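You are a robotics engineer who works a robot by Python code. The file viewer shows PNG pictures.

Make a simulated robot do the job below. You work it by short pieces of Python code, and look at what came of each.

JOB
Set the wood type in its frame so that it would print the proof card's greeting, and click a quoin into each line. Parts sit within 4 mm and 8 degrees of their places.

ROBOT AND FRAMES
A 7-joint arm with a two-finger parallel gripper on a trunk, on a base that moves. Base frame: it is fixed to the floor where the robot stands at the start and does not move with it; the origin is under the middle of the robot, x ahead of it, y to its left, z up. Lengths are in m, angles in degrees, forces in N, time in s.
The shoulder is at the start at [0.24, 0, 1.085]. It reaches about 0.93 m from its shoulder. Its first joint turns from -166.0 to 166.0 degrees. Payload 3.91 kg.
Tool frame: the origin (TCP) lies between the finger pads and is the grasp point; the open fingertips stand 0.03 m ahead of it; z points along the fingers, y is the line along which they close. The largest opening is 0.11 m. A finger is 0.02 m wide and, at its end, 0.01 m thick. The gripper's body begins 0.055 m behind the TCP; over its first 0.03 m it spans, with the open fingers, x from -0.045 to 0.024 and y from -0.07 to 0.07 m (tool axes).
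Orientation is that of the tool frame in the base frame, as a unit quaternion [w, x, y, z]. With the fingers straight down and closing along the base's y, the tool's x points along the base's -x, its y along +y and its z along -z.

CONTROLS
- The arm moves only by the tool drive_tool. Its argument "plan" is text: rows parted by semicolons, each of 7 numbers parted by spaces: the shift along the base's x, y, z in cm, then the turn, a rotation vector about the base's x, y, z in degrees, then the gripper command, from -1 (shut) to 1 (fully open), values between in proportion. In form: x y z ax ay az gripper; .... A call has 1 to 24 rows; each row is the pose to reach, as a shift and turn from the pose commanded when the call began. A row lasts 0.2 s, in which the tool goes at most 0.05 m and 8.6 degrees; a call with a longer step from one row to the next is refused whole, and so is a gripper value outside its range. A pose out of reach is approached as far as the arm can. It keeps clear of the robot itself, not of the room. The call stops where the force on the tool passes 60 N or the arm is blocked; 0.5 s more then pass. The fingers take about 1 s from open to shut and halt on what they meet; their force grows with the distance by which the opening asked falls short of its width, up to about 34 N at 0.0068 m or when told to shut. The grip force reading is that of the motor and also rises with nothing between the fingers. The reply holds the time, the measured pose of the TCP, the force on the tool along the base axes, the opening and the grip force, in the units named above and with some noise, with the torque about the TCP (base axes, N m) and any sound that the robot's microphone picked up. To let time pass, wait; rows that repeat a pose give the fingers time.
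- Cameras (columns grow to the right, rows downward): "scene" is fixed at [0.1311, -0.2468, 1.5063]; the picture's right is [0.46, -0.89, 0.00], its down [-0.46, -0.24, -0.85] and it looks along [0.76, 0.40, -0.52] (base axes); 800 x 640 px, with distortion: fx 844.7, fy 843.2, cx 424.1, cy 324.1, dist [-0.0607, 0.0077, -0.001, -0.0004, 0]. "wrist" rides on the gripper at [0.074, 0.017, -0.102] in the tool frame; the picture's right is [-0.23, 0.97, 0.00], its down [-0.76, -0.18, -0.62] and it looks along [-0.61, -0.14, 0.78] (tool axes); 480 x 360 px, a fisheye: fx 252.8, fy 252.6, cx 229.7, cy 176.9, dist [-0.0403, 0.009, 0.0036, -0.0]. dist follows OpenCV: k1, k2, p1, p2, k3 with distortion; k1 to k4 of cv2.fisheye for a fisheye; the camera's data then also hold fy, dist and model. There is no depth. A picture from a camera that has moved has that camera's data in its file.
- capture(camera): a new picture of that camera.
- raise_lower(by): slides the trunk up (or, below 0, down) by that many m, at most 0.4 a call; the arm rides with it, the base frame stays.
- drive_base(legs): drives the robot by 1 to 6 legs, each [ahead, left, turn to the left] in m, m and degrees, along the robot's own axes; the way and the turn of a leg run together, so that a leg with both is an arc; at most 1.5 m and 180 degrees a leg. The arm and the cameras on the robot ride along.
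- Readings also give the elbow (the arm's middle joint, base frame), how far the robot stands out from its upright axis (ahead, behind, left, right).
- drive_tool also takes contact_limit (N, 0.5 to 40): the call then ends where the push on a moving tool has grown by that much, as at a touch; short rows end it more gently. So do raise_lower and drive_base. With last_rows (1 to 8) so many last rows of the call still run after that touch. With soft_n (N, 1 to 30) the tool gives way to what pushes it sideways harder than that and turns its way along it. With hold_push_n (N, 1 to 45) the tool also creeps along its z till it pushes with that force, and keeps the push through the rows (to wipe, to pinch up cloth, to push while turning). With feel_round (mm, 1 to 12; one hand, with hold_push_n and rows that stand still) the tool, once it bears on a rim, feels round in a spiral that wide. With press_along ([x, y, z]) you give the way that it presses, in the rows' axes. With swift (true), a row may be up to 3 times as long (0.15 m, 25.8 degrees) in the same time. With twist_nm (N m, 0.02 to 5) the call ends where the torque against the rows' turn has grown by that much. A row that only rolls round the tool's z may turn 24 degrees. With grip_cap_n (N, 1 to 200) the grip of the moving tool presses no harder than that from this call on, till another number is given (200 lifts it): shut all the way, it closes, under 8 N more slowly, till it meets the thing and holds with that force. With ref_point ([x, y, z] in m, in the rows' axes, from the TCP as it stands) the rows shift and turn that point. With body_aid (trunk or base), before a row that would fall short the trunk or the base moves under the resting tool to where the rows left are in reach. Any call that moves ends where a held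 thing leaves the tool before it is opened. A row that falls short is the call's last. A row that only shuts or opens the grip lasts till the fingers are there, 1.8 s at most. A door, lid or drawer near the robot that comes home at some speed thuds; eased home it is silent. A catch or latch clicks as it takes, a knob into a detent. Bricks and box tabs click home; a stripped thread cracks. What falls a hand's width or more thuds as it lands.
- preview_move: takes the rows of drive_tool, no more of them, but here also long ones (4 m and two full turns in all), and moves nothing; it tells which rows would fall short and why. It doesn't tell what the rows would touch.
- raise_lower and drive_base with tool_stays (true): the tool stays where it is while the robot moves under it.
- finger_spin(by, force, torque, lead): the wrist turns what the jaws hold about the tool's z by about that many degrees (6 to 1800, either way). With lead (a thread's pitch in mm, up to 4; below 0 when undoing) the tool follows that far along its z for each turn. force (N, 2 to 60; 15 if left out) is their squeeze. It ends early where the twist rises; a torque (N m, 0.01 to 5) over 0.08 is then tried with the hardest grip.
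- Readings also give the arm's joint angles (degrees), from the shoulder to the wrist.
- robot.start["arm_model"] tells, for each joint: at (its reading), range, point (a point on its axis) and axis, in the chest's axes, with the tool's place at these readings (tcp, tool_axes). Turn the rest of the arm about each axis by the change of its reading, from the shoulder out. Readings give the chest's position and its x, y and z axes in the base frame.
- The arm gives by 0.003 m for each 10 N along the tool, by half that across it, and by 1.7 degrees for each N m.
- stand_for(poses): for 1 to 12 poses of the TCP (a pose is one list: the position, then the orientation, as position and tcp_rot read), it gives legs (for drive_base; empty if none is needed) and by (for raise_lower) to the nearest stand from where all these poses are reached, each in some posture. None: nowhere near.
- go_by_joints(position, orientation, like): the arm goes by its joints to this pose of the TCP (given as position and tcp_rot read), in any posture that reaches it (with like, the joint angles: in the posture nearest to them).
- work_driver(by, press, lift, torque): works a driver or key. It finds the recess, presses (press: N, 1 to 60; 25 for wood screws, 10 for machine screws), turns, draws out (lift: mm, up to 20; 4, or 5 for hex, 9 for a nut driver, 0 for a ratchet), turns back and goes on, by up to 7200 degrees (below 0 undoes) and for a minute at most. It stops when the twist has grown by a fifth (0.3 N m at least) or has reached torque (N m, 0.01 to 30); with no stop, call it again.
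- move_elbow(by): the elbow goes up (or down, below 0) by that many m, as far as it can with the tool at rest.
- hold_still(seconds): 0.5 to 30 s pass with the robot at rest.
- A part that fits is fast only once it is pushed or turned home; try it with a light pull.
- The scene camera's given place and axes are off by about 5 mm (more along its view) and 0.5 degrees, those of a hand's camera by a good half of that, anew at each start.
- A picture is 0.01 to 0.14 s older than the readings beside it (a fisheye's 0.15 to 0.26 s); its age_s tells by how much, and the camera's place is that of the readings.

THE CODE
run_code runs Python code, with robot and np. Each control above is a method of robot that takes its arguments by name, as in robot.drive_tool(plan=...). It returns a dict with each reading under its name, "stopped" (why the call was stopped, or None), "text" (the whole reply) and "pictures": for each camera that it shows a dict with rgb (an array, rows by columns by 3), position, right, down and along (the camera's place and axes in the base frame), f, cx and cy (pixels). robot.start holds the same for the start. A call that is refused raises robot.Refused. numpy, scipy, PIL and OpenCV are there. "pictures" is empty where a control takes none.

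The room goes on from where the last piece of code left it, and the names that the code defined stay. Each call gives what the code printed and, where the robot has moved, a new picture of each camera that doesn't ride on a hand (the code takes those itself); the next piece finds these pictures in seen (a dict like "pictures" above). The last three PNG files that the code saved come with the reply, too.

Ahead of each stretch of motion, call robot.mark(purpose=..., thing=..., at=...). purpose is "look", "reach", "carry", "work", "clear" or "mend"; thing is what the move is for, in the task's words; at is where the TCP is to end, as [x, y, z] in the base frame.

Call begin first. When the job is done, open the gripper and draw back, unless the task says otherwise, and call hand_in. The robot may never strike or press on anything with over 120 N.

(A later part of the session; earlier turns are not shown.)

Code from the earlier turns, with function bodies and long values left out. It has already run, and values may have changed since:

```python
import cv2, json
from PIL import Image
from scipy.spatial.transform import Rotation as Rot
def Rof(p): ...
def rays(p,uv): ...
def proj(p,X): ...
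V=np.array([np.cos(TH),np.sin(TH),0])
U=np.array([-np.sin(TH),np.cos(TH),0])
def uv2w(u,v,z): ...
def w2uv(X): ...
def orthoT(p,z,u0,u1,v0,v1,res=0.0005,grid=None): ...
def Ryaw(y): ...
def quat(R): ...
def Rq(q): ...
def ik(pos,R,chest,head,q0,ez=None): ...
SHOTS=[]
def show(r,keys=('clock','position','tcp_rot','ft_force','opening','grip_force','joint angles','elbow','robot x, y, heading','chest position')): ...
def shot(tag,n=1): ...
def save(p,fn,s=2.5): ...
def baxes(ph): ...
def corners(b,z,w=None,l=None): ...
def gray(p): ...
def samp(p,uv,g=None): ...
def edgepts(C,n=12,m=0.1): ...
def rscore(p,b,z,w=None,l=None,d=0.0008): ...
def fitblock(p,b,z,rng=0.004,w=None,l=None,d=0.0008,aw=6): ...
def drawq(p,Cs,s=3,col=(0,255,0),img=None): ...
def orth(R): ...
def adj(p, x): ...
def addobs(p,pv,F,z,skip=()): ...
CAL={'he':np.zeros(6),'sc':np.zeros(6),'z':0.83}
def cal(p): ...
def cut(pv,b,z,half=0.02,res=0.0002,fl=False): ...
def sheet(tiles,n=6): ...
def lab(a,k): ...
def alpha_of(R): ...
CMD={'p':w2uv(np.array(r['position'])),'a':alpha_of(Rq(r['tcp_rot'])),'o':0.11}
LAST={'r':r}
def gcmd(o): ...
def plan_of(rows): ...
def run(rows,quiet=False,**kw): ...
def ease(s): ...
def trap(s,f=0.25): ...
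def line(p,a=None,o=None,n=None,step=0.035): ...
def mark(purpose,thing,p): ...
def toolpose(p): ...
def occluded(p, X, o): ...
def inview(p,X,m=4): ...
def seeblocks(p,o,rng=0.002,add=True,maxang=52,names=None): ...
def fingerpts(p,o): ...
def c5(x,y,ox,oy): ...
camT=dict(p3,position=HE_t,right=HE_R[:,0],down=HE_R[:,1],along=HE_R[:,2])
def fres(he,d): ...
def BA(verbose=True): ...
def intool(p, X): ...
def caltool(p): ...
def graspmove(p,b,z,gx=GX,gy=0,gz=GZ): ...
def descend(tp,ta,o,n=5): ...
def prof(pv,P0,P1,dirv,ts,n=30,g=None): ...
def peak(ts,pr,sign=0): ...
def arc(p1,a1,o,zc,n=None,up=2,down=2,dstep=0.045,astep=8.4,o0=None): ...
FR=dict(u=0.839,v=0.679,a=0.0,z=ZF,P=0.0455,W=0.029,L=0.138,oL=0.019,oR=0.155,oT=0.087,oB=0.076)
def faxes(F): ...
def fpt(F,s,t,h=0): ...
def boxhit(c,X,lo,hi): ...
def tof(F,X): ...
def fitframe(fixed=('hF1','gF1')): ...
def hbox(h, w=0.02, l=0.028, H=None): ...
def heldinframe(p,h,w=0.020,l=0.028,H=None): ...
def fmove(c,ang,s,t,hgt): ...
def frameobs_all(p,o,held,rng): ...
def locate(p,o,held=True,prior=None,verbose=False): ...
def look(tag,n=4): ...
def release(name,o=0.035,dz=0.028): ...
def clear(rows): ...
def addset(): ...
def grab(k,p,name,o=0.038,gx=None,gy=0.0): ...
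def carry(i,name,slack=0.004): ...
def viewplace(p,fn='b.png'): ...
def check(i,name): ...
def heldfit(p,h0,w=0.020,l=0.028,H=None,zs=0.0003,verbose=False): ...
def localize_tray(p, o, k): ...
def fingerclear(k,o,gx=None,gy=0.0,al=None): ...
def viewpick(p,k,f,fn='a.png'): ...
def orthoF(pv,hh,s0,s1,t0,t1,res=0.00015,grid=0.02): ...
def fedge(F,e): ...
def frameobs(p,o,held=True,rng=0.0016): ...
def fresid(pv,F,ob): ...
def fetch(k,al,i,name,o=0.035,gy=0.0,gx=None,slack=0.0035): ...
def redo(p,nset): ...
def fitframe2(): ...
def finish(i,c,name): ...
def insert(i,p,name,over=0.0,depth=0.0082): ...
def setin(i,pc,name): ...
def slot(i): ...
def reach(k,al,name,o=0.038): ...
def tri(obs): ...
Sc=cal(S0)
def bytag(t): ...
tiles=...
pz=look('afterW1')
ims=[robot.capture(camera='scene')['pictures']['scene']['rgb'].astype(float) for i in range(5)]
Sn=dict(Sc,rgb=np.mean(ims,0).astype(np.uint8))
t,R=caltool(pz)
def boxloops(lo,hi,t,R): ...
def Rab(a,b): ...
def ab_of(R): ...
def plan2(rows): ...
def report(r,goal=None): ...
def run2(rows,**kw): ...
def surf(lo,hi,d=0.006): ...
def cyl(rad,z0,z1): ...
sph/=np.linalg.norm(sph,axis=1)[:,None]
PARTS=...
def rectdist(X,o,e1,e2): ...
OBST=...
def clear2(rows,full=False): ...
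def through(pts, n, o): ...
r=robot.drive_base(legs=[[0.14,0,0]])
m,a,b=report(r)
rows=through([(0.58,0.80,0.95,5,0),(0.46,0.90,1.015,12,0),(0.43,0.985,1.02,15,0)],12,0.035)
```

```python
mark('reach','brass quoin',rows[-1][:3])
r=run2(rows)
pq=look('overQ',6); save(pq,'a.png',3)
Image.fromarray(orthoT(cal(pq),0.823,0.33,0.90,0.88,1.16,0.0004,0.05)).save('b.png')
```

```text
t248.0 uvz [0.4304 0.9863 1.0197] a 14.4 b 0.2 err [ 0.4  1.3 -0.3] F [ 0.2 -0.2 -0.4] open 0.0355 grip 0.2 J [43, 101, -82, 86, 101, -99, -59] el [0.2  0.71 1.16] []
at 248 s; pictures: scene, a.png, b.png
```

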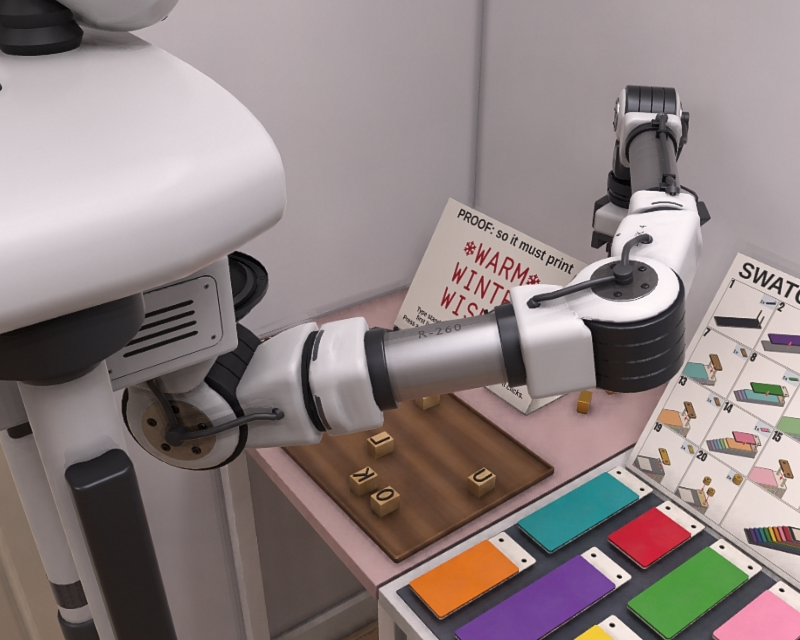

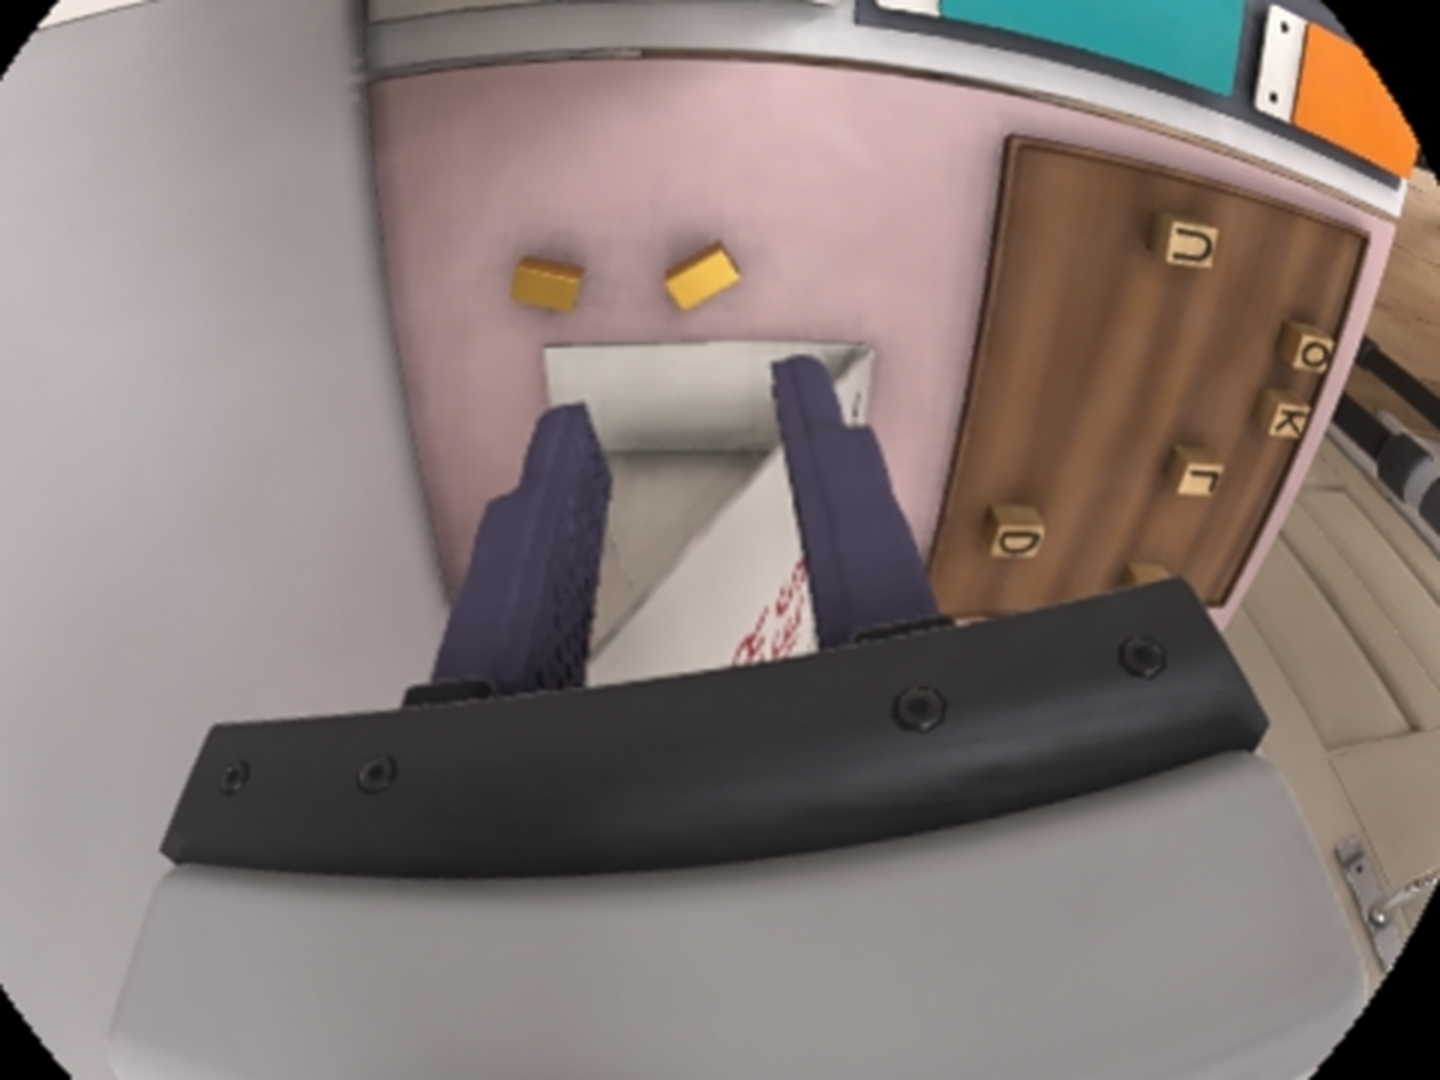

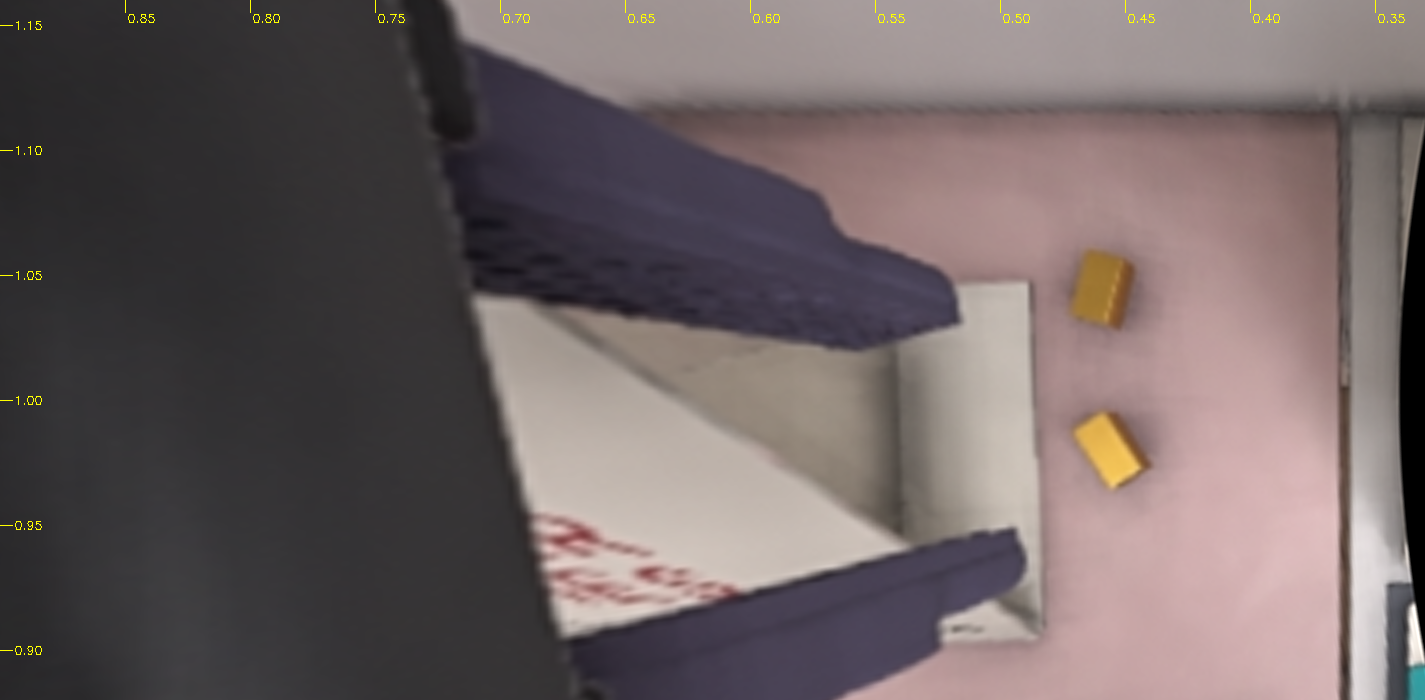

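```python
def W(p): return uv2w(*p)
def rectloop(O): return np.array([W(O[0]),W(O[0]+O[1]),W(O[0]+O[1]+O[2]),W(O[0]+O[2])])
def drawseg(pv,A_,B_,img,s,col):
    q=(proj(pv,A_+(B_-A_)*np.linspace(0,1,40)[:,None])+0.5)*s-0.5; q=q[(np.abs(q)<3000).all(1)]
    cv2.polylines(img,[(q*16).astype(np.int32)],False,col,1,cv2.LINE_AA,4)
pv=cal(pq); a=cv2.resize(pq['rgb'],None,fx=3,fy=3,interpolation=cv2.INTER_CUBIC)
for k in ('card','swatch'):
    O=OBST[k]; drawseg(pv,W(O[0]),W(O[0]+O[2]),a,3,(0,255,0)); drawseg(pv,W(O[0]+O[2]),W(O[0]+O[2]+O[1]),a,3,(0,255,0))
Image.fromarray(a[:760,:1100]).save('a.png')
# where the scene rays of the top corners meet the planes through the edges seen from the wrist
def meet(qs,e0,e1):
    n=np.cross(*rays(pv,[e0,e1])); d=rays(Sc,qs)[0]; return w2uv(Sc['position']+d*((pv['position']-Sc['position'])@n)/(d@n))
print('card top',meet((595,268),(588/3,660/3),(780/3,445/3)).round(3),'swatch top',meet((739,253),(40/3,29/3),(190/3,1/3)).round(3))
ZQ=0.823
Q={'q1':np.array([0.4575,0.9802,31.]),'q2':np.array([0.4612,1.0452,-12.])}
for k in Q:
    f,s_=fitblock(pv,Q[k],ZQ,0.001,0.0145,0.027,0.0008,3); print(k,f)
def qpose(b,al,be,gz=0.022,gx=0.0,up=0.0):
    # the fingertips' middle goes (0.03-gz) under the top face's middle
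    R=Rab(al,be); tip=uv2w(b[0],b[1],ZQ-(0.03-gz)+up)-Ryaw(64+al)[:,0]*gx
    return (*w2uv(tip-R@np.array([0,0,0.03])),al,be)
for k,als in (('q1',(31,-149)),('q2',(-12,-192))):
    for al in als:
        for be in (-25,-20,-15,-10,-5,0,5,10,15,20):
            c_=clear2([(*qpose(Q[k],al,be),0.035)],True); print(k,al,be,{n:v_ for n,v_ in c_.items() if v_[0]<0.03})
```

```text
card top [0.501 1.011 0.992] swatch top [0.338 1.075 1.063]
q1 [ 0.45712094  0.98016682 33.6214529 ]
q2 [  0.46067749   1.045814   -14.65105381]
q1 31 -25 {'swatch': (0.001, 'wrist')}
q1 31 -20 {'card': (0.029, 'body'), 'swatch': (0.004, 'cam')}
q1 31 -15 {'card': (0.021, 'body'), 'swatch': (0.0, 'cam')}
q1 31 -10 {'card': (0.012, 'body'), 'swatch': (0.0, 'cam')}
q1 31 -5 {'card': (0.003, 'body'), 'swatch': (0.005, 'cam')}
q1 31 0 {'card': (0.0, 'mount'), 'swatch': (0.017, 'cam')}
q1 31 5 {'card': (0.0, 'mount'), 'strut': (0.024, 'body')}
q1 31 10 {'card': (0.0, 'body'), 'strut': (0.015, 'body')}
q1 31 15 {'card': (0.0, 'body'), 'strut': (0.008, 'body')}
q1 31 20 {'card': (0.0, 'body'), 'strut': (0.009, 'body')}
q1 -149 -25 {'card': (0.0, 'body'), 'strut': (0.006, 'body')}
q1 -149 -20 {'card': (0.0, 'body'), 'strut': (0.011, 'body')}
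q1 -149 -15 {'card': (0.0, 'body'), 'strut': (0.021, 'body')}
q1 -149 -10 {'card': (0.0, 'body'), 'strut': (0.024, 'cam')}
q1 -149 -5 {'card': (0.0, 'mount'), 'strut': (0.018, 'cam')}
q1 -149 0 {'card': (0.0, 'mount'), 'strut': (0.016, 'cam')}
q1 -149 5 {'card': (0.003, 'cam'), 'strut': (0.02, 'cam')}
q1 -149 10 {'card': (0.0, 'cam'), 'strut': (0.027, 'cam')}
q1 -149 15 {'card': (0.0, 'cam'), 'swatch': (0.028, 'wrist')}
q1 -149 20 {'card': (0.001, 'cam'), 'swatch': (0.008, 'wrist')}
q2 -12 -25 {'card': (0.029, 'body'), 'swatch': (0.0, 'cam'), 'back': (0.015, 'body')}
q2 -12 -20 {'card': (0.022, 'body'), 'swatch': (0.0, 'cam'), 'back': (0.013, 'body')}
q2 -12 -15 {'card': (0.015, 'body'), 'swatch': (0.0, 'cam'), 'back': (0.012, 'body')}
q2 -12 -10 {'card': (0.014, 'body'), 'swatch': (0.001, 'cam'), 'back': (0.01, 'body')}
q2 -12 -5 {'card': (0.012, 'body'), 'swatch': (0.012, 'cam'), 'back': (0.008, 'body')}
q2 -12 0 {'card': (0.01, 'body'), 'swatch': (0.024, 'cam'), 'back': (0.007, 'body')}
q2 -12 5 {'card': (0.007, 'mount'), 'back': (0.005, 'body')}
q2 -12 10 {'card': (0.005, 'mount'), 'strut': (0.022, 'body'), 'back': (0.003, 'body')}
q2 -12 15 {'card': (0.008, 'mount'), 'strut': (0.013, 'body'), 'back': (0.001, 'body')}
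q2 -12 20 {'card': (0.009, 'body'), 'strut': (0.005, 'body'), 'back': (0.0, 'body')}
q2 -192 -25 {'card': (0.012, 'body'), 'strut': (0.01, 'body'), 'back': (0.0, 'body')}
q2 -192 -20 {'card': (0.009, 'body'), 'strut': (0.018, 'body'), 'back': (0.002, 'body')}
q2 -192 -15 {'card': (0.008, 'mount'), 'strut': (0.027, 'body'), 'back': (0.004, 'body')}
q2 -192 -10 {'card': (0.005, 'mount'), 'back': (0.006, 'body')}
q2 -192 -5 {'card': (0.007, 'mount'), 'back': (0.008, 'body')}
q2 -192 0 {'card': (0.01, 'body'), 'back': (0.011, 'body')}
q2 -192 5 {'card': (0.012, 'body'), 'back': (0.013, 'body')}
q2 -192 10 {'card': (0.021, 'body'), 'back': (0.014, 'body')}
q2 -192 15 {'swatch': (0.014, 'wrist'), 'back': (0.016, 'body')}
q2 -192 20 {'swatch': (0.003, 'wrist'), 'back': (0.017, 'body')}
at 248 s; pictures: a.png
```

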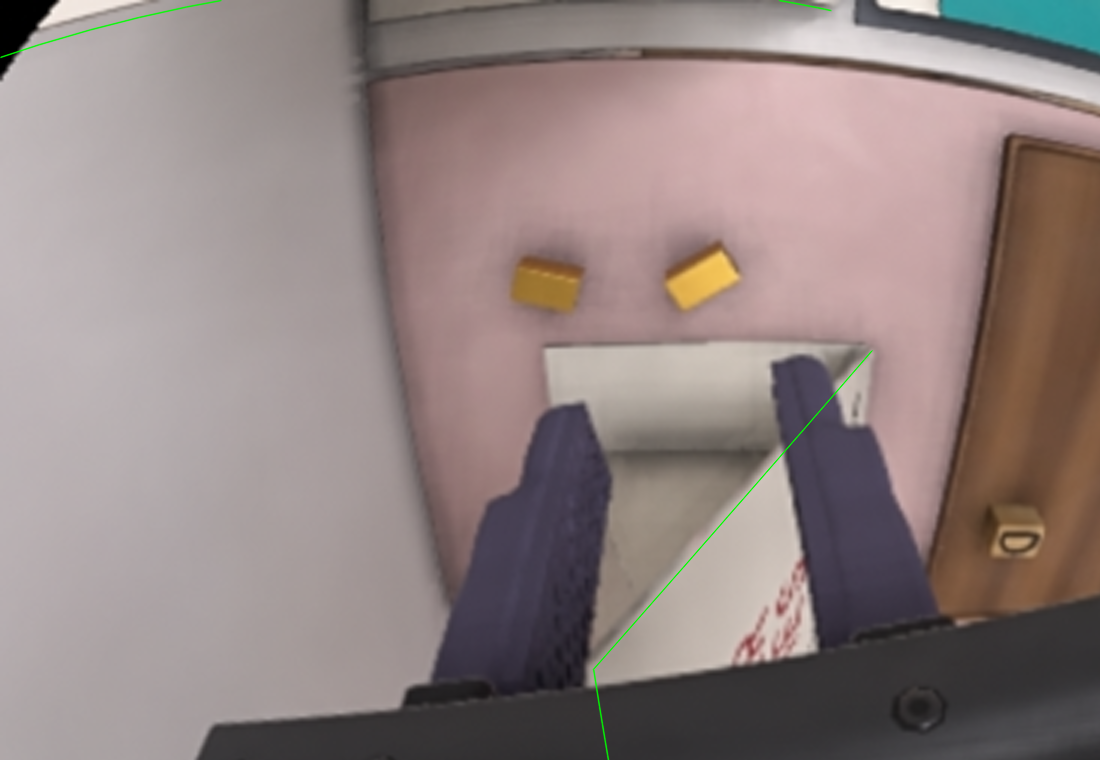

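```python
Q['q1']=np.array([0.4571,0.9802,33.6]); Q['q2']=np.array([0.4607,1.0458,-14.6])
OBST['card']=(np.array([0.494,0.902,0.804]),np.array([0.298,-0.011,0]),np.array([0.005,0.110,0.190]))
OBST['swatch']=(np.array([0.339,0.933,0.806]),np.array([-0.4,0,0]),np.array([0,0.144,0.257]))
OBST['strut']=(np.array([0.553,0.92,0.804]),np.array([0.0,0.122,0]),np.array([0,0.0,0.05]))
OBST['strut2']=(np.array([0.553,0.95,0.85]),np.array([0.0,0.08,0]),np.array([0,0.0,0.07]))
OBST['strut3']=(np.array([0.553,0.975,0.92]),np.array([0.0,0.05,0]),np.array([0,0.0,0.06]))
rows=through([(0.452,1.015,1.015,-8,10)],5,0.035); print(clear2(rows))
mark('reach','brass quoin',rows[-1][:3])
r=run2(rows)
pq2=look('overQ2',6); save(pq2,'a.png',3)
Image.fromarray(orthoT(cal(pq2),0.815,0.33,0.92,0.92,1.16,0.0004,0.05)).save('b.png')
```

```text
(0.037, 'back', 'body')
t249.8 uvz [0.4533 1.016  1.0159] a -8.3 b 10.3 err [1.3 1.  0.9] F [-0.8  0.  -0.2] open 0.0355 grip 0.1 J [32, 105, -88, 76, 98, -103, -38] el [0.26 0.74 1.18] []
at 250 s; pictures: scene, a.png, b.png
```

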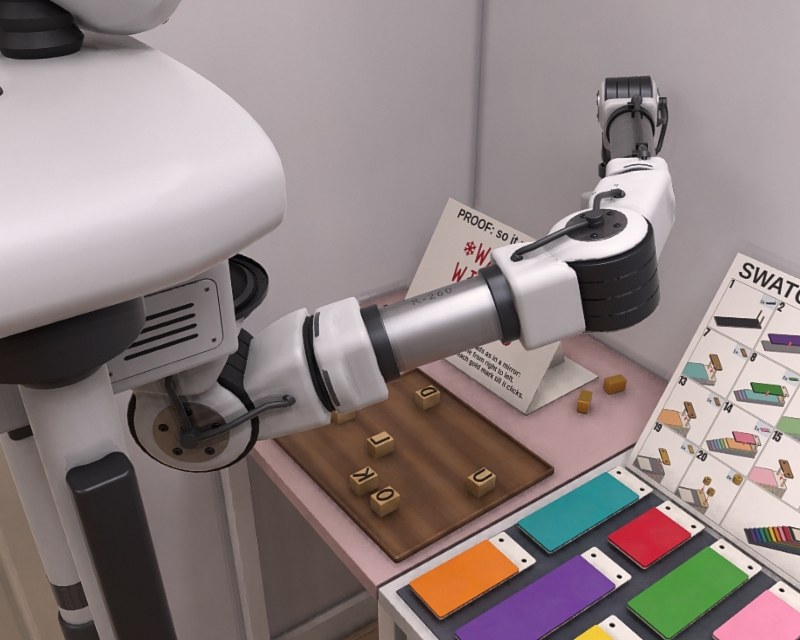

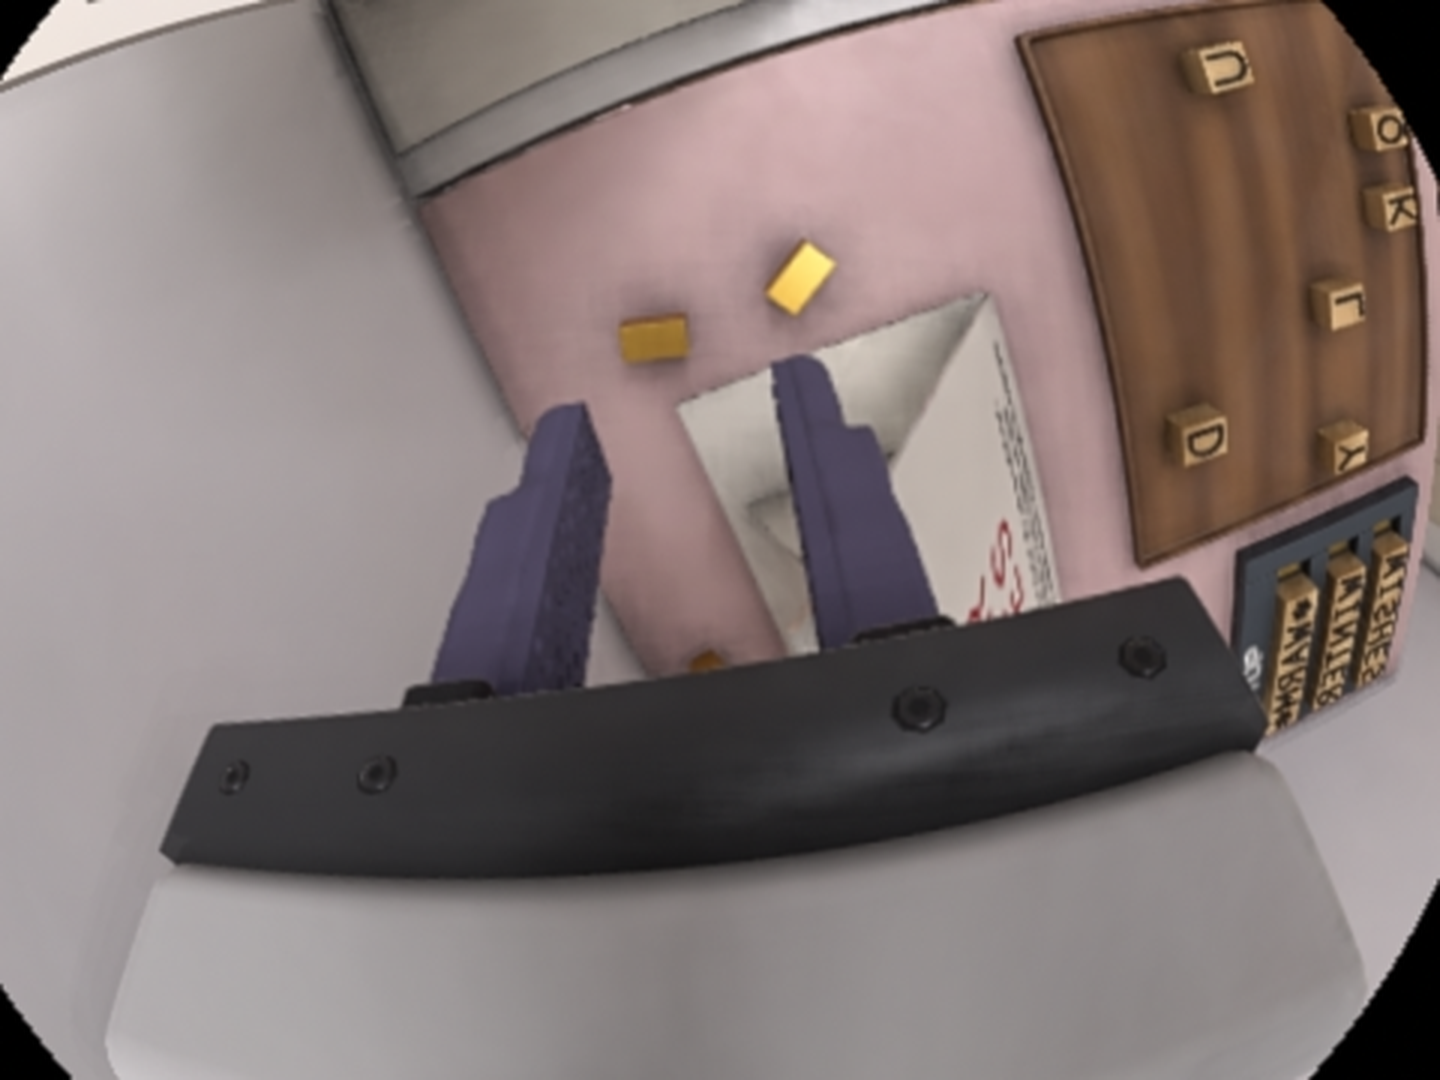

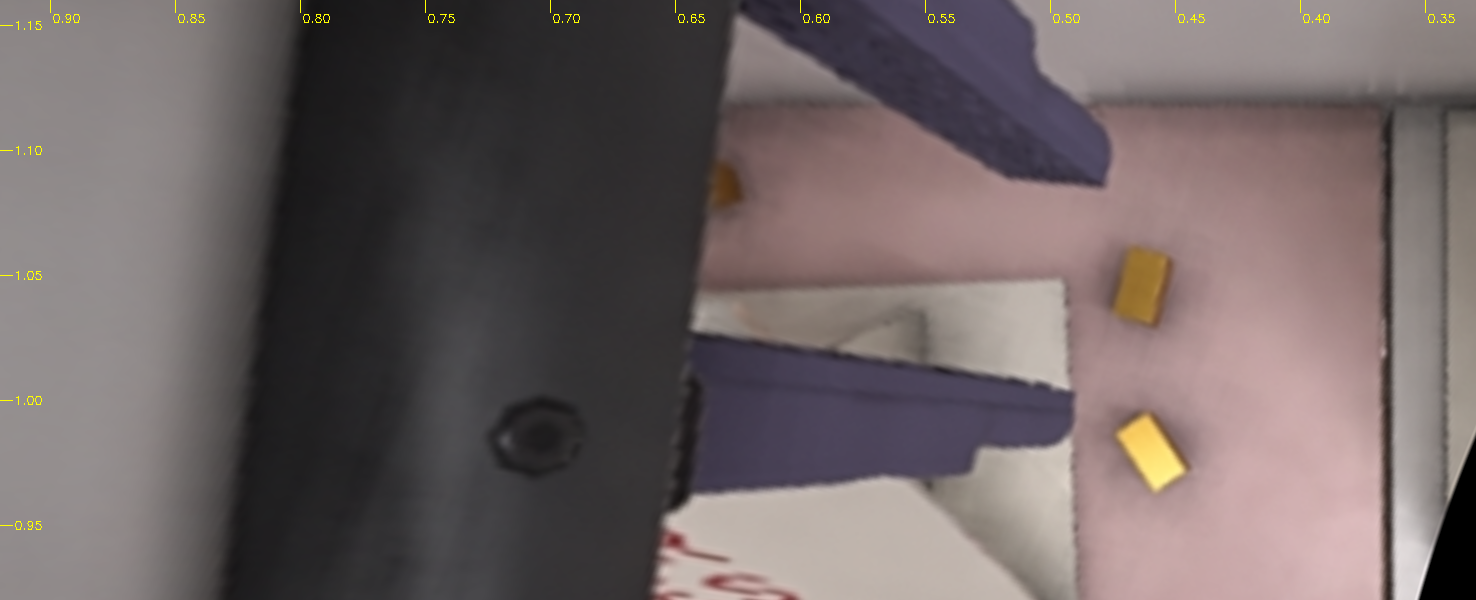

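```python
for k in ('q1','q2'):
    f,s_=fitblock(cal(pq2),Q[k],ZQ,0.001,0.0145,0.027,0.0008,3); print(k,f)
aq=-194.6; bq=10
def along(g,d):
    # the pose g drawn back along the tool's axis by d
    return (*(np.array(g[:3])-w2uv(Rab(g[3],g[4])[:,2])*d),g[3],g[4])
g=qpose(Q['q2'],aq,bq,0.0225,-0.0048)
hov=along(g,0.024); top=np.array(along(g,0.165)); top[1]-=0.012; mid=np.array(along(g,0.08)); mid[1]-=0.002
print(np.round(g,4),np.round(top,3))
rows=through([(0.445,1.012,1.02,-100,2),top,mid,hov],24,0.035)
print(clear2(rows,True)); print(clear2([(*g,0.035)],True))
print(np.round(np.array(rows)[:,:5],3))
print(robot.preview_move(plan=plan2(rows))['text'])
```

```text
q1 [ 0.4581517   0.97960277 32.8502995 ]
q2 [  0.46202893   1.04511149 -13.82680674]
[   0.4603    1.0457    0.845  -194.6      10.    ] [   0.433    1.026    1.008 -194.6     10.   ]
{'card': (0.016, 'body'), 'swatch': (0.025, 'body'), 'strut': (0.076, 'fing'), 'back': (0.014, 'body'), 'left': (0.343, 'wrist'), 'strut2': (0.068, 'body'), 'strut3': (0.047, 'cam')}
{'card': (0.015, 'body'), 'swatch': (0.037, 'wrist'), 'strut': (0.072, 'fing'), 'back': (0.013, 'body'), 'left': (0.347, 'cam'), 'strut2': (0.058, 'cam'), 'strut3': (0.045, 'cam')}
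[[   0.452    1.015    1.015   -9.217    9.793]
 [   0.452    1.015    1.016  -12.868    9.186]
 [   0.451    1.014    1.016  -18.953    8.229]
 [   0.451    1.013    1.017  -27.473    7.   ]
 [   0.45     1.013    1.018  -38.378    5.621]
 [   0.449    1.012    1.019  -50.062    4.386]
 [   0.448    1.012    1.019  -61.747    3.405]
 [   0.447    1.012    1.02   -73.431    2.68 ]
 [   0.446    1.012    1.02   -85.117    2.214]
 [   0.445    1.012    1.02   -96.802    2.01 ]
 [   0.444    1.012    1.02  -109.181    2.182]
 [   0.442    1.013    1.02  -123.56     2.936]
 [   0.44     1.014    1.019 -138.978    4.111]
 [   0.438    1.015    1.018 -154.367    5.525]
 [   0.436    1.017    1.016 -168.656    6.997]
 [   0.435    1.02     1.014 -180.774    8.346]
 [   0.433    1.022    1.012 -189.651    9.392]
 [   0.433    1.025    1.009 -194.217    9.952]
 [   0.435    1.03     0.992 -194.6     10.   ]
 [   0.444    1.038    0.943 -194.6     10.   ]
 [   0.449    1.042    0.909 -194.6     10.   ]
 [   0.453    1.044    0.887 -194.6     10.   ]
 [   0.455    1.044    0.873 -194.6     10.   ]
 [   0.456    1.045    0.869 -194.6     10.   ]]
would fall short: row 17, 18, 19, 20, 21, 22, 23, 24 (row 17: joint 7 at its end (1 is at the shoulder); short by 0.0 m and 44.0 degrees; another posture of the arm reaches the last pose; with body_aid the robot looks for a place from which the rows are in reach)
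at 250 s; pictures: scene
```

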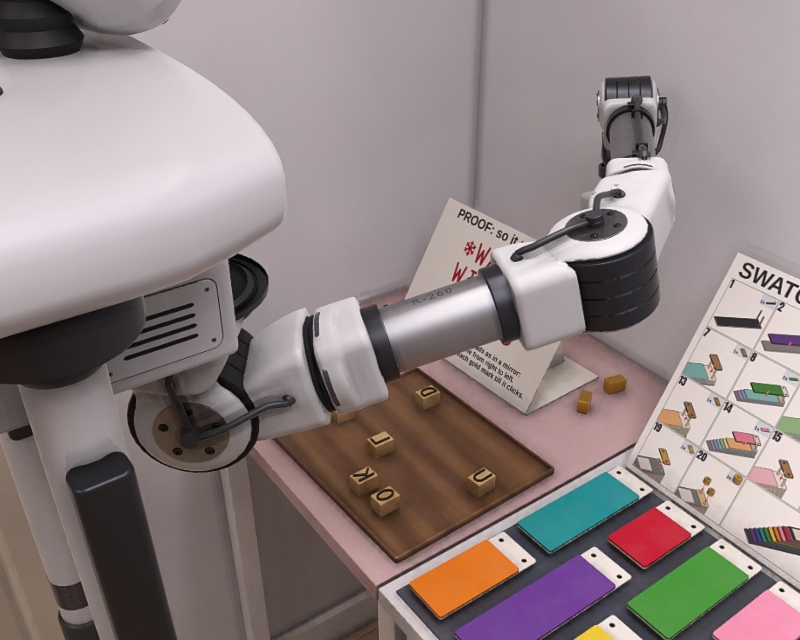

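```python
def plan2(rows):
    out=[]; Rc=Rab(CMD['a'],CMD['b']); prev=np.zeros(3)
    for u,v,z,a,b,o in rows:
        d=(uv2w(u,v,z)-uv2w(*CMD['p']))*100; w_=Rot.from_matrix(Rab(a,b)@Rc.T).as_rotvec(degrees=True); n=np.linalg.norm(w_)
        if n>1e-6:
            alt=w_*(n-360)/n
            if np.linalg.norm(alt-prev)<np.linalg.norm(w_-prev): w_=alt
        prev=w_; out.append('%.4f %.4f %.4f %.3f %.3f %.3f %.4f'%(*d,*w_,gcmd(o)))
    return '; '.join(out)
Q['q2']=np.array([0.4613,1.0455,-14.2]); Q['q1']=np.array([0.4576,0.9799,33.2]); aq=-194.2
g=qpose(Q['q2'],aq,bq,0.0225,-0.0048)
hov=along(g,0.026); top=np.array(along(g,0.16)); top[1]-=0.010; mid=np.array(along(g,0.08)); mid[1]-=0.002
rows=through([(0.445,1.012,1.02,-100,2),top],16,0.035)
pr=robot.preview_move(plan=plan2(rows))['text']; print(pr,clear2(rows)); assert 'every row' in pr
mark('reach','brass quoin',hov[:3])
r=run2(rows,swift=True); assert not r['stopped']
rows=through([mid,hov],8,0.035); print(clear2(rows))
r=run2(rows,contact_limit=3)
pk=look('hq2',6); save(pk,'a.png',3)
Image.fromarray(orthoT(cal(pk),ZQ,0.40,0.52,0.94,1.14,0.0002,0.02)).save('b.png')
```

```text
every row is in reach (0.02, 'card', 'fing')
t253.7 uvz [0.4338 1.0286 1.0035] a 165.5 b 10.0 err [-0.1  0.   0.9] F [-0.5 -0.3  0.1] open 0.0355 grip 0.1 J [41, 109, -95, 77, 117, -82, 139] el [0.22 0.71 1.2 ] []
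(0.014, 'back', 'body')
t259.5 uvz [0.4582 1.0451 0.8713] a 165.7 b 10.0 err [1.7 0.8 0.7] F [ 0.6  0.6 -0.2] open 0.0355 grip 0.0 J [36, 99, -103, 76, 109, -72, 140] el [0.23 0.73 1.13] []
at 260 s; pictures: scene, a.png, b.png
```

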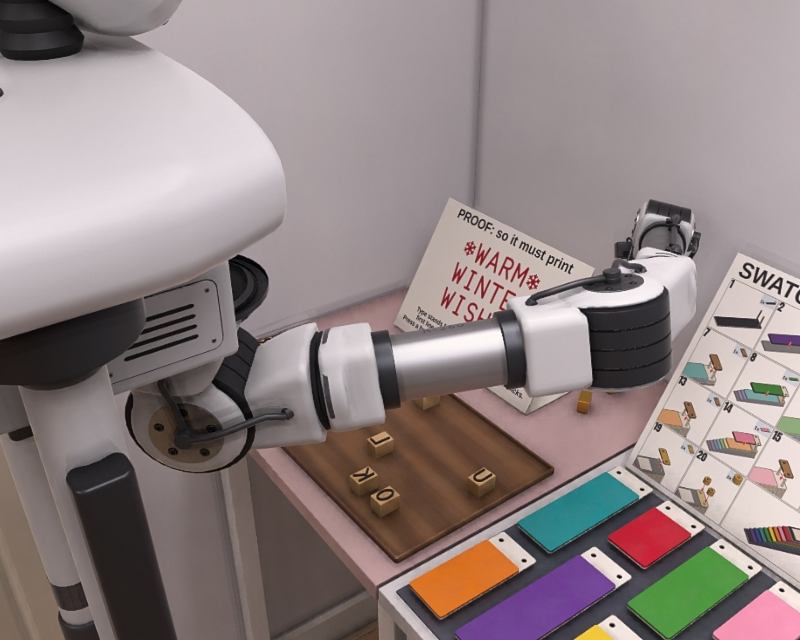

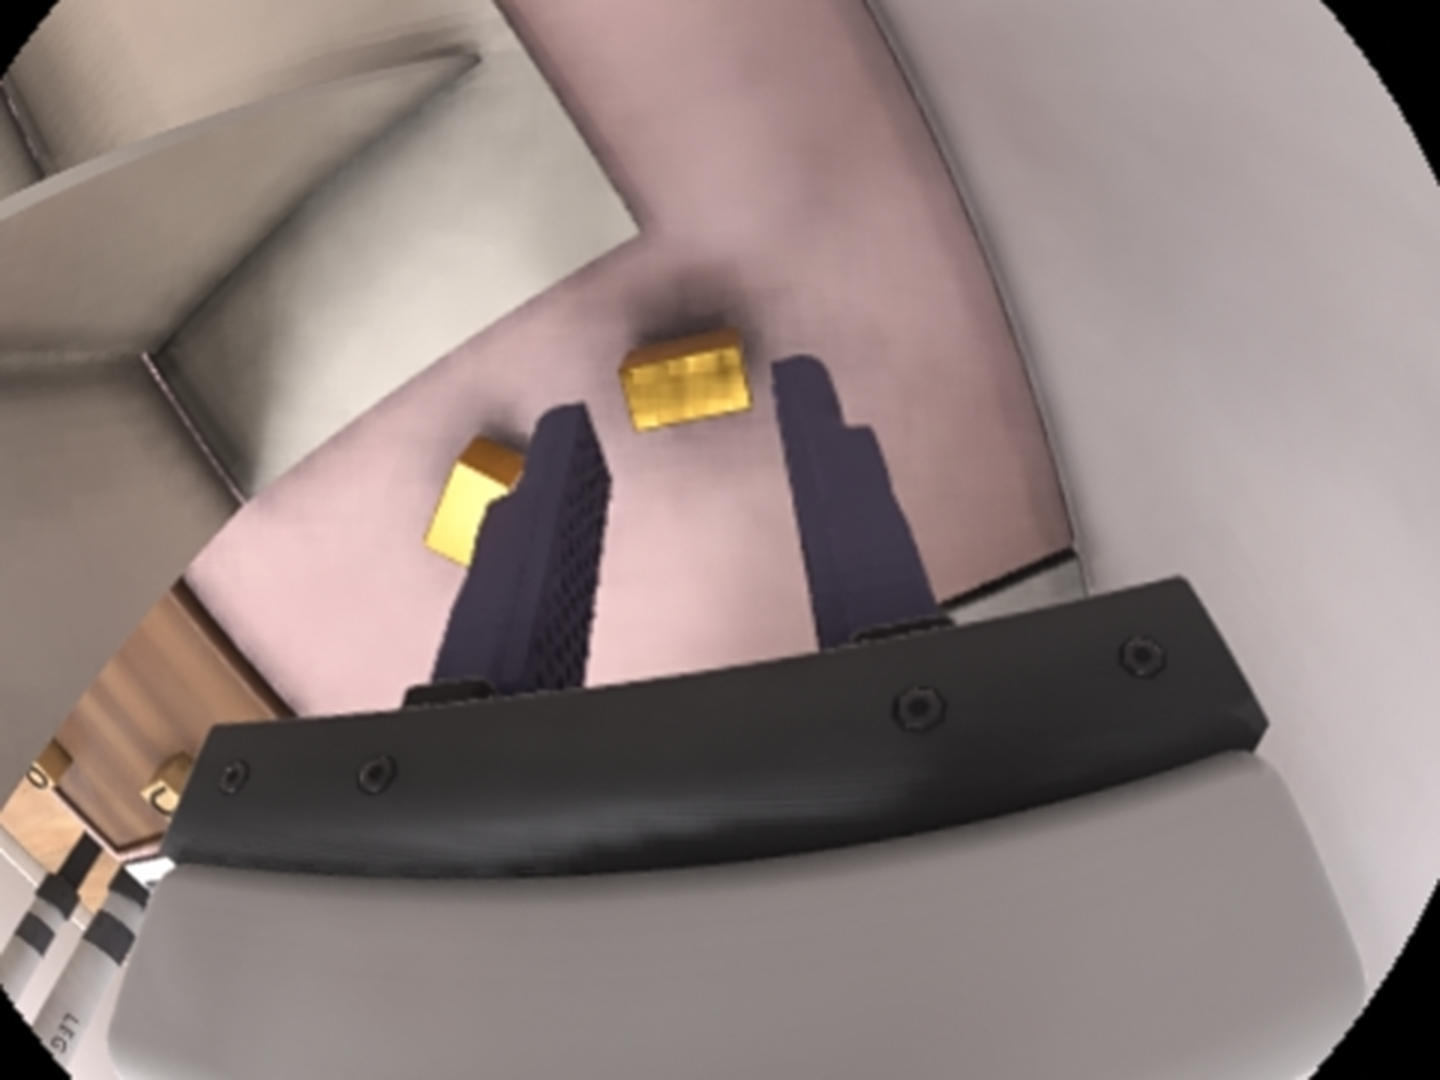

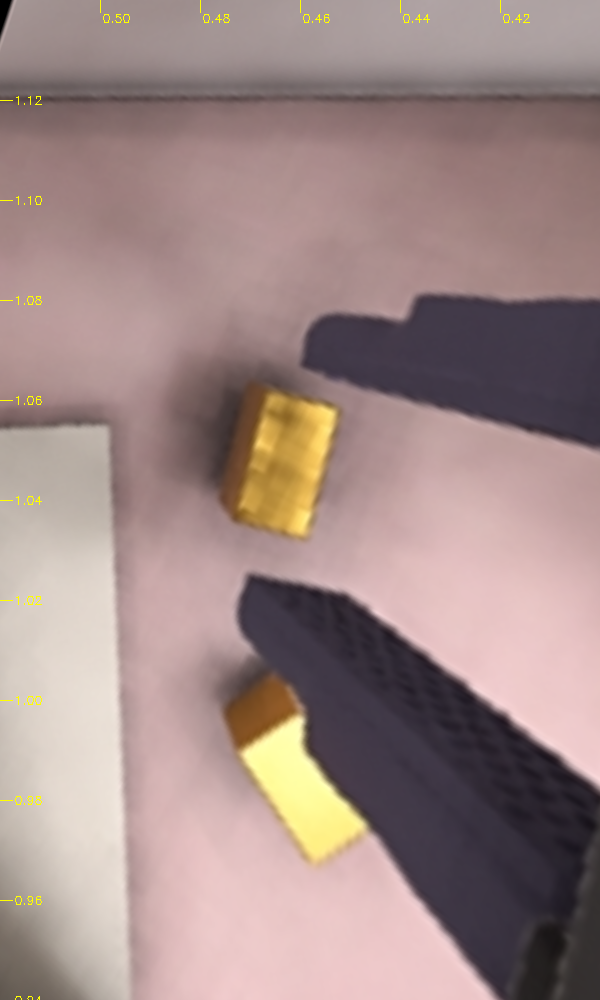

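```python
QW,QL,QH=0.0147,0.027,0.020
def qgrasp(p,b,be,gz=0.0225,gx=-0.0048):
    t,R=caltool(p); a_now,b_now=ab_of(R); da=(b[2]-a_now+90)%180-90
    g=qpose(b,a_now+da,be,gz,gx)
    return (*(CMD['p']+np.array(g[:3])-w2uv(t)),CMD['a']+da,CMD['b']+be-b_now)
bq2=fitblock(cal(pk),np.array([0.4623,1.0474,-12.9]),ZQ,0.0005,QW,QL,0.0005,1)[0]; print(bq2)
g=qgrasp(pk,bq2,10); print(np.round(g,4),CMD)
def final(g,o,n=4):
    P0=np.array([*CMD['p'],CMD['a'],CMD['b']]); g=np.array(g); ax=w2uv(Rab(g[3],g[4])[:,2]); d=(g[:3]-P0[:3])@ax; rows=[]
    st=g.copy(); st[:3]-=ax*d
    for s in np.arange(1,n+1)/n:
        x=P0+(st-P0)*min(1,s*n/2); x[:3]+=ax*d*float(trap(s)); rows.append((*x,o))
    return rows
mark('reach','brass quoin',g[:3])
r=run2(final(g,0.035),contact_limit=3)
pg=look('gq2',6)
f=fitblock(cal(pg),bq2,ZQ,0.002,QW,QL,0.0005,1)[0]; print(f,(intool(pg,uv2w(*f[:2],ZQ))*1e3).round(1))
save(pg['rgb'][80:200,150:310],'a.png',7)
```

```text
[  0.46289295   1.04701548 -14.30550353]
[   0.4625    1.0441    0.8431 -194.1045   10.1069] {'p': array([0.45652616, 1.04429203, 0.87064923]), 'a': np.float64(-194.2), 'o': 0.035, 'b': np.float64(10.0)}
t261.9 uvz [0.4613 1.0456 0.8443] a 165.7 b 10.0 err [-1.2  1.5  1.2] F [ 0.1 -0.3  0.1] open 0.0355 grip 0.0 J [36, 96, -105, 76, 107, -70, 141] el [0.24 0.74 1.12] []
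[  0.46418449   1.04682747 -13.47315512] [-2.   1.2 21.9]
at 262 s; pictures: scene, a.png
```

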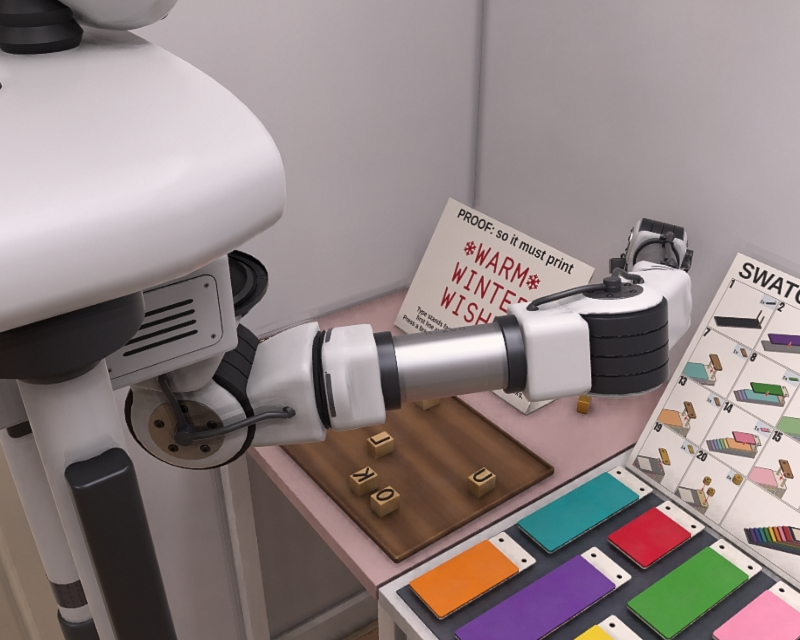

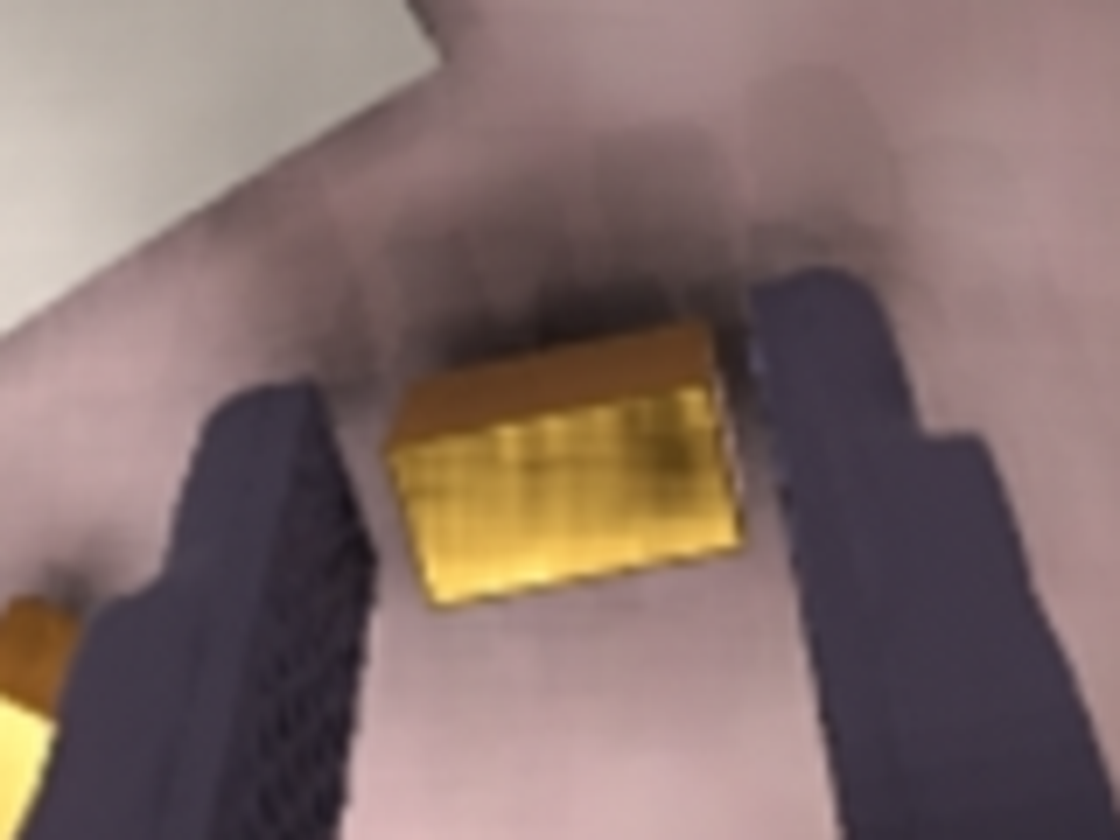

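```python
SQ=-0.1265
def qhover(i,h,be,slack=0.004,hh=0.005):
    R=Rab(0.3,be); Cb=hbox(h,QW,QL,QH)[4:].mean(0)
    return (*(w2uv(fpt(FR,SQ-slack,FR['P']*(1-i),hh)-R@Cb)-CAL['off']),0.3,be)
CAL['off']=np.array([0.002,0.004,0.0005])
hq=np.array([-0.003,0.0002,0.0219,-10.0])
sh=w2uv(Ryaw(64+CMD['a'])[:,0])*0.001
g=(*(CMD['p']+sh),CMD['a'],CMD['b'])
up1=along(g,0.025); up2=np.array(along(g,0.10)); up2[1]-=0.004
hv=qhover(0,hq,10); hv1=np.array(hv); hv1[2]+=0.018; hv1[0]-=0.004
mark('carry','brass quoin',hv[:3])
rows=[(*g,0.035),(*g,0.0)]+through([up1,up2,(0.442,0.99,0.965,CMD['a'],10),(0.445,0.92,0.96,CMD['a']+8,9)],12,0.0)
print(clear2(rows))
r=run2(rows,grip_cap_n=200); assert not r['stopped'] and 0.022<r['opening']<0.029
rows=through([(0.50,0.83,0.945,-130,6),(0.65,0.745,0.905,-30,8),hv1,hv],19,0.0); print(clear2(rows))
pr=robot.preview_move(plan=plan2(rows))['text']; assert 'every row' in pr,pr
r=run2(rows,swift=True)
pc=look('cq2',6); locate(pc,0.027,True,np.array([-3,1,1,0,0,0])*1e-3,True)
ct=dict(adj(camT,CAL['he']),rgb=pc['rgb']); Cb=hbox(hq,QW,QL,QH); a=drawq(ct,[Cb[:4],Cb[[0,1,5,4]]],8)
G=[np.array([fpt(FR,s,FR['P']*(1-i)+t*FR['W']/2) for s,t in [(0,1),(0,-1),(-FR['L'],-1),(-FR['L'],1)]]) for i in range(3)]
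a=drawq(cal(pc),G,8,(255,80,80),a); Image.fromarray(a[500:1600,1250:2750]).save('b.png')
```

```text
(0.012, 'card', 'body')
t265.7 uvz [0.4464 0.92   0.9594] a 173.6 b 9.3 err [ 1.4  0.  -0.6] F [-0.4  0.8 -0.1] open 0.0267 grip 33.7 J [54, 110, -94, 104, 114, -74, 144] el [0.16 0.66 1.21] []
(0.051, 'card', 'fing')
t269.9 uvz [0.7076 0.7241 0.8667] a -0.1 b 9.9 err [1.1 1.  2.3] F [-0.  -0.1 -0.1] open 0.0267 grip 34.2 J [10, 95, -96, 116, 95, -92, 16] el [0.39 0.79 1.12] []
loc n 20 end 13 vn [-1.2  1.4  1.2 -0.3  0.1  1.5] rms 0.97
at 270 s; pictures: scene, b.png
```

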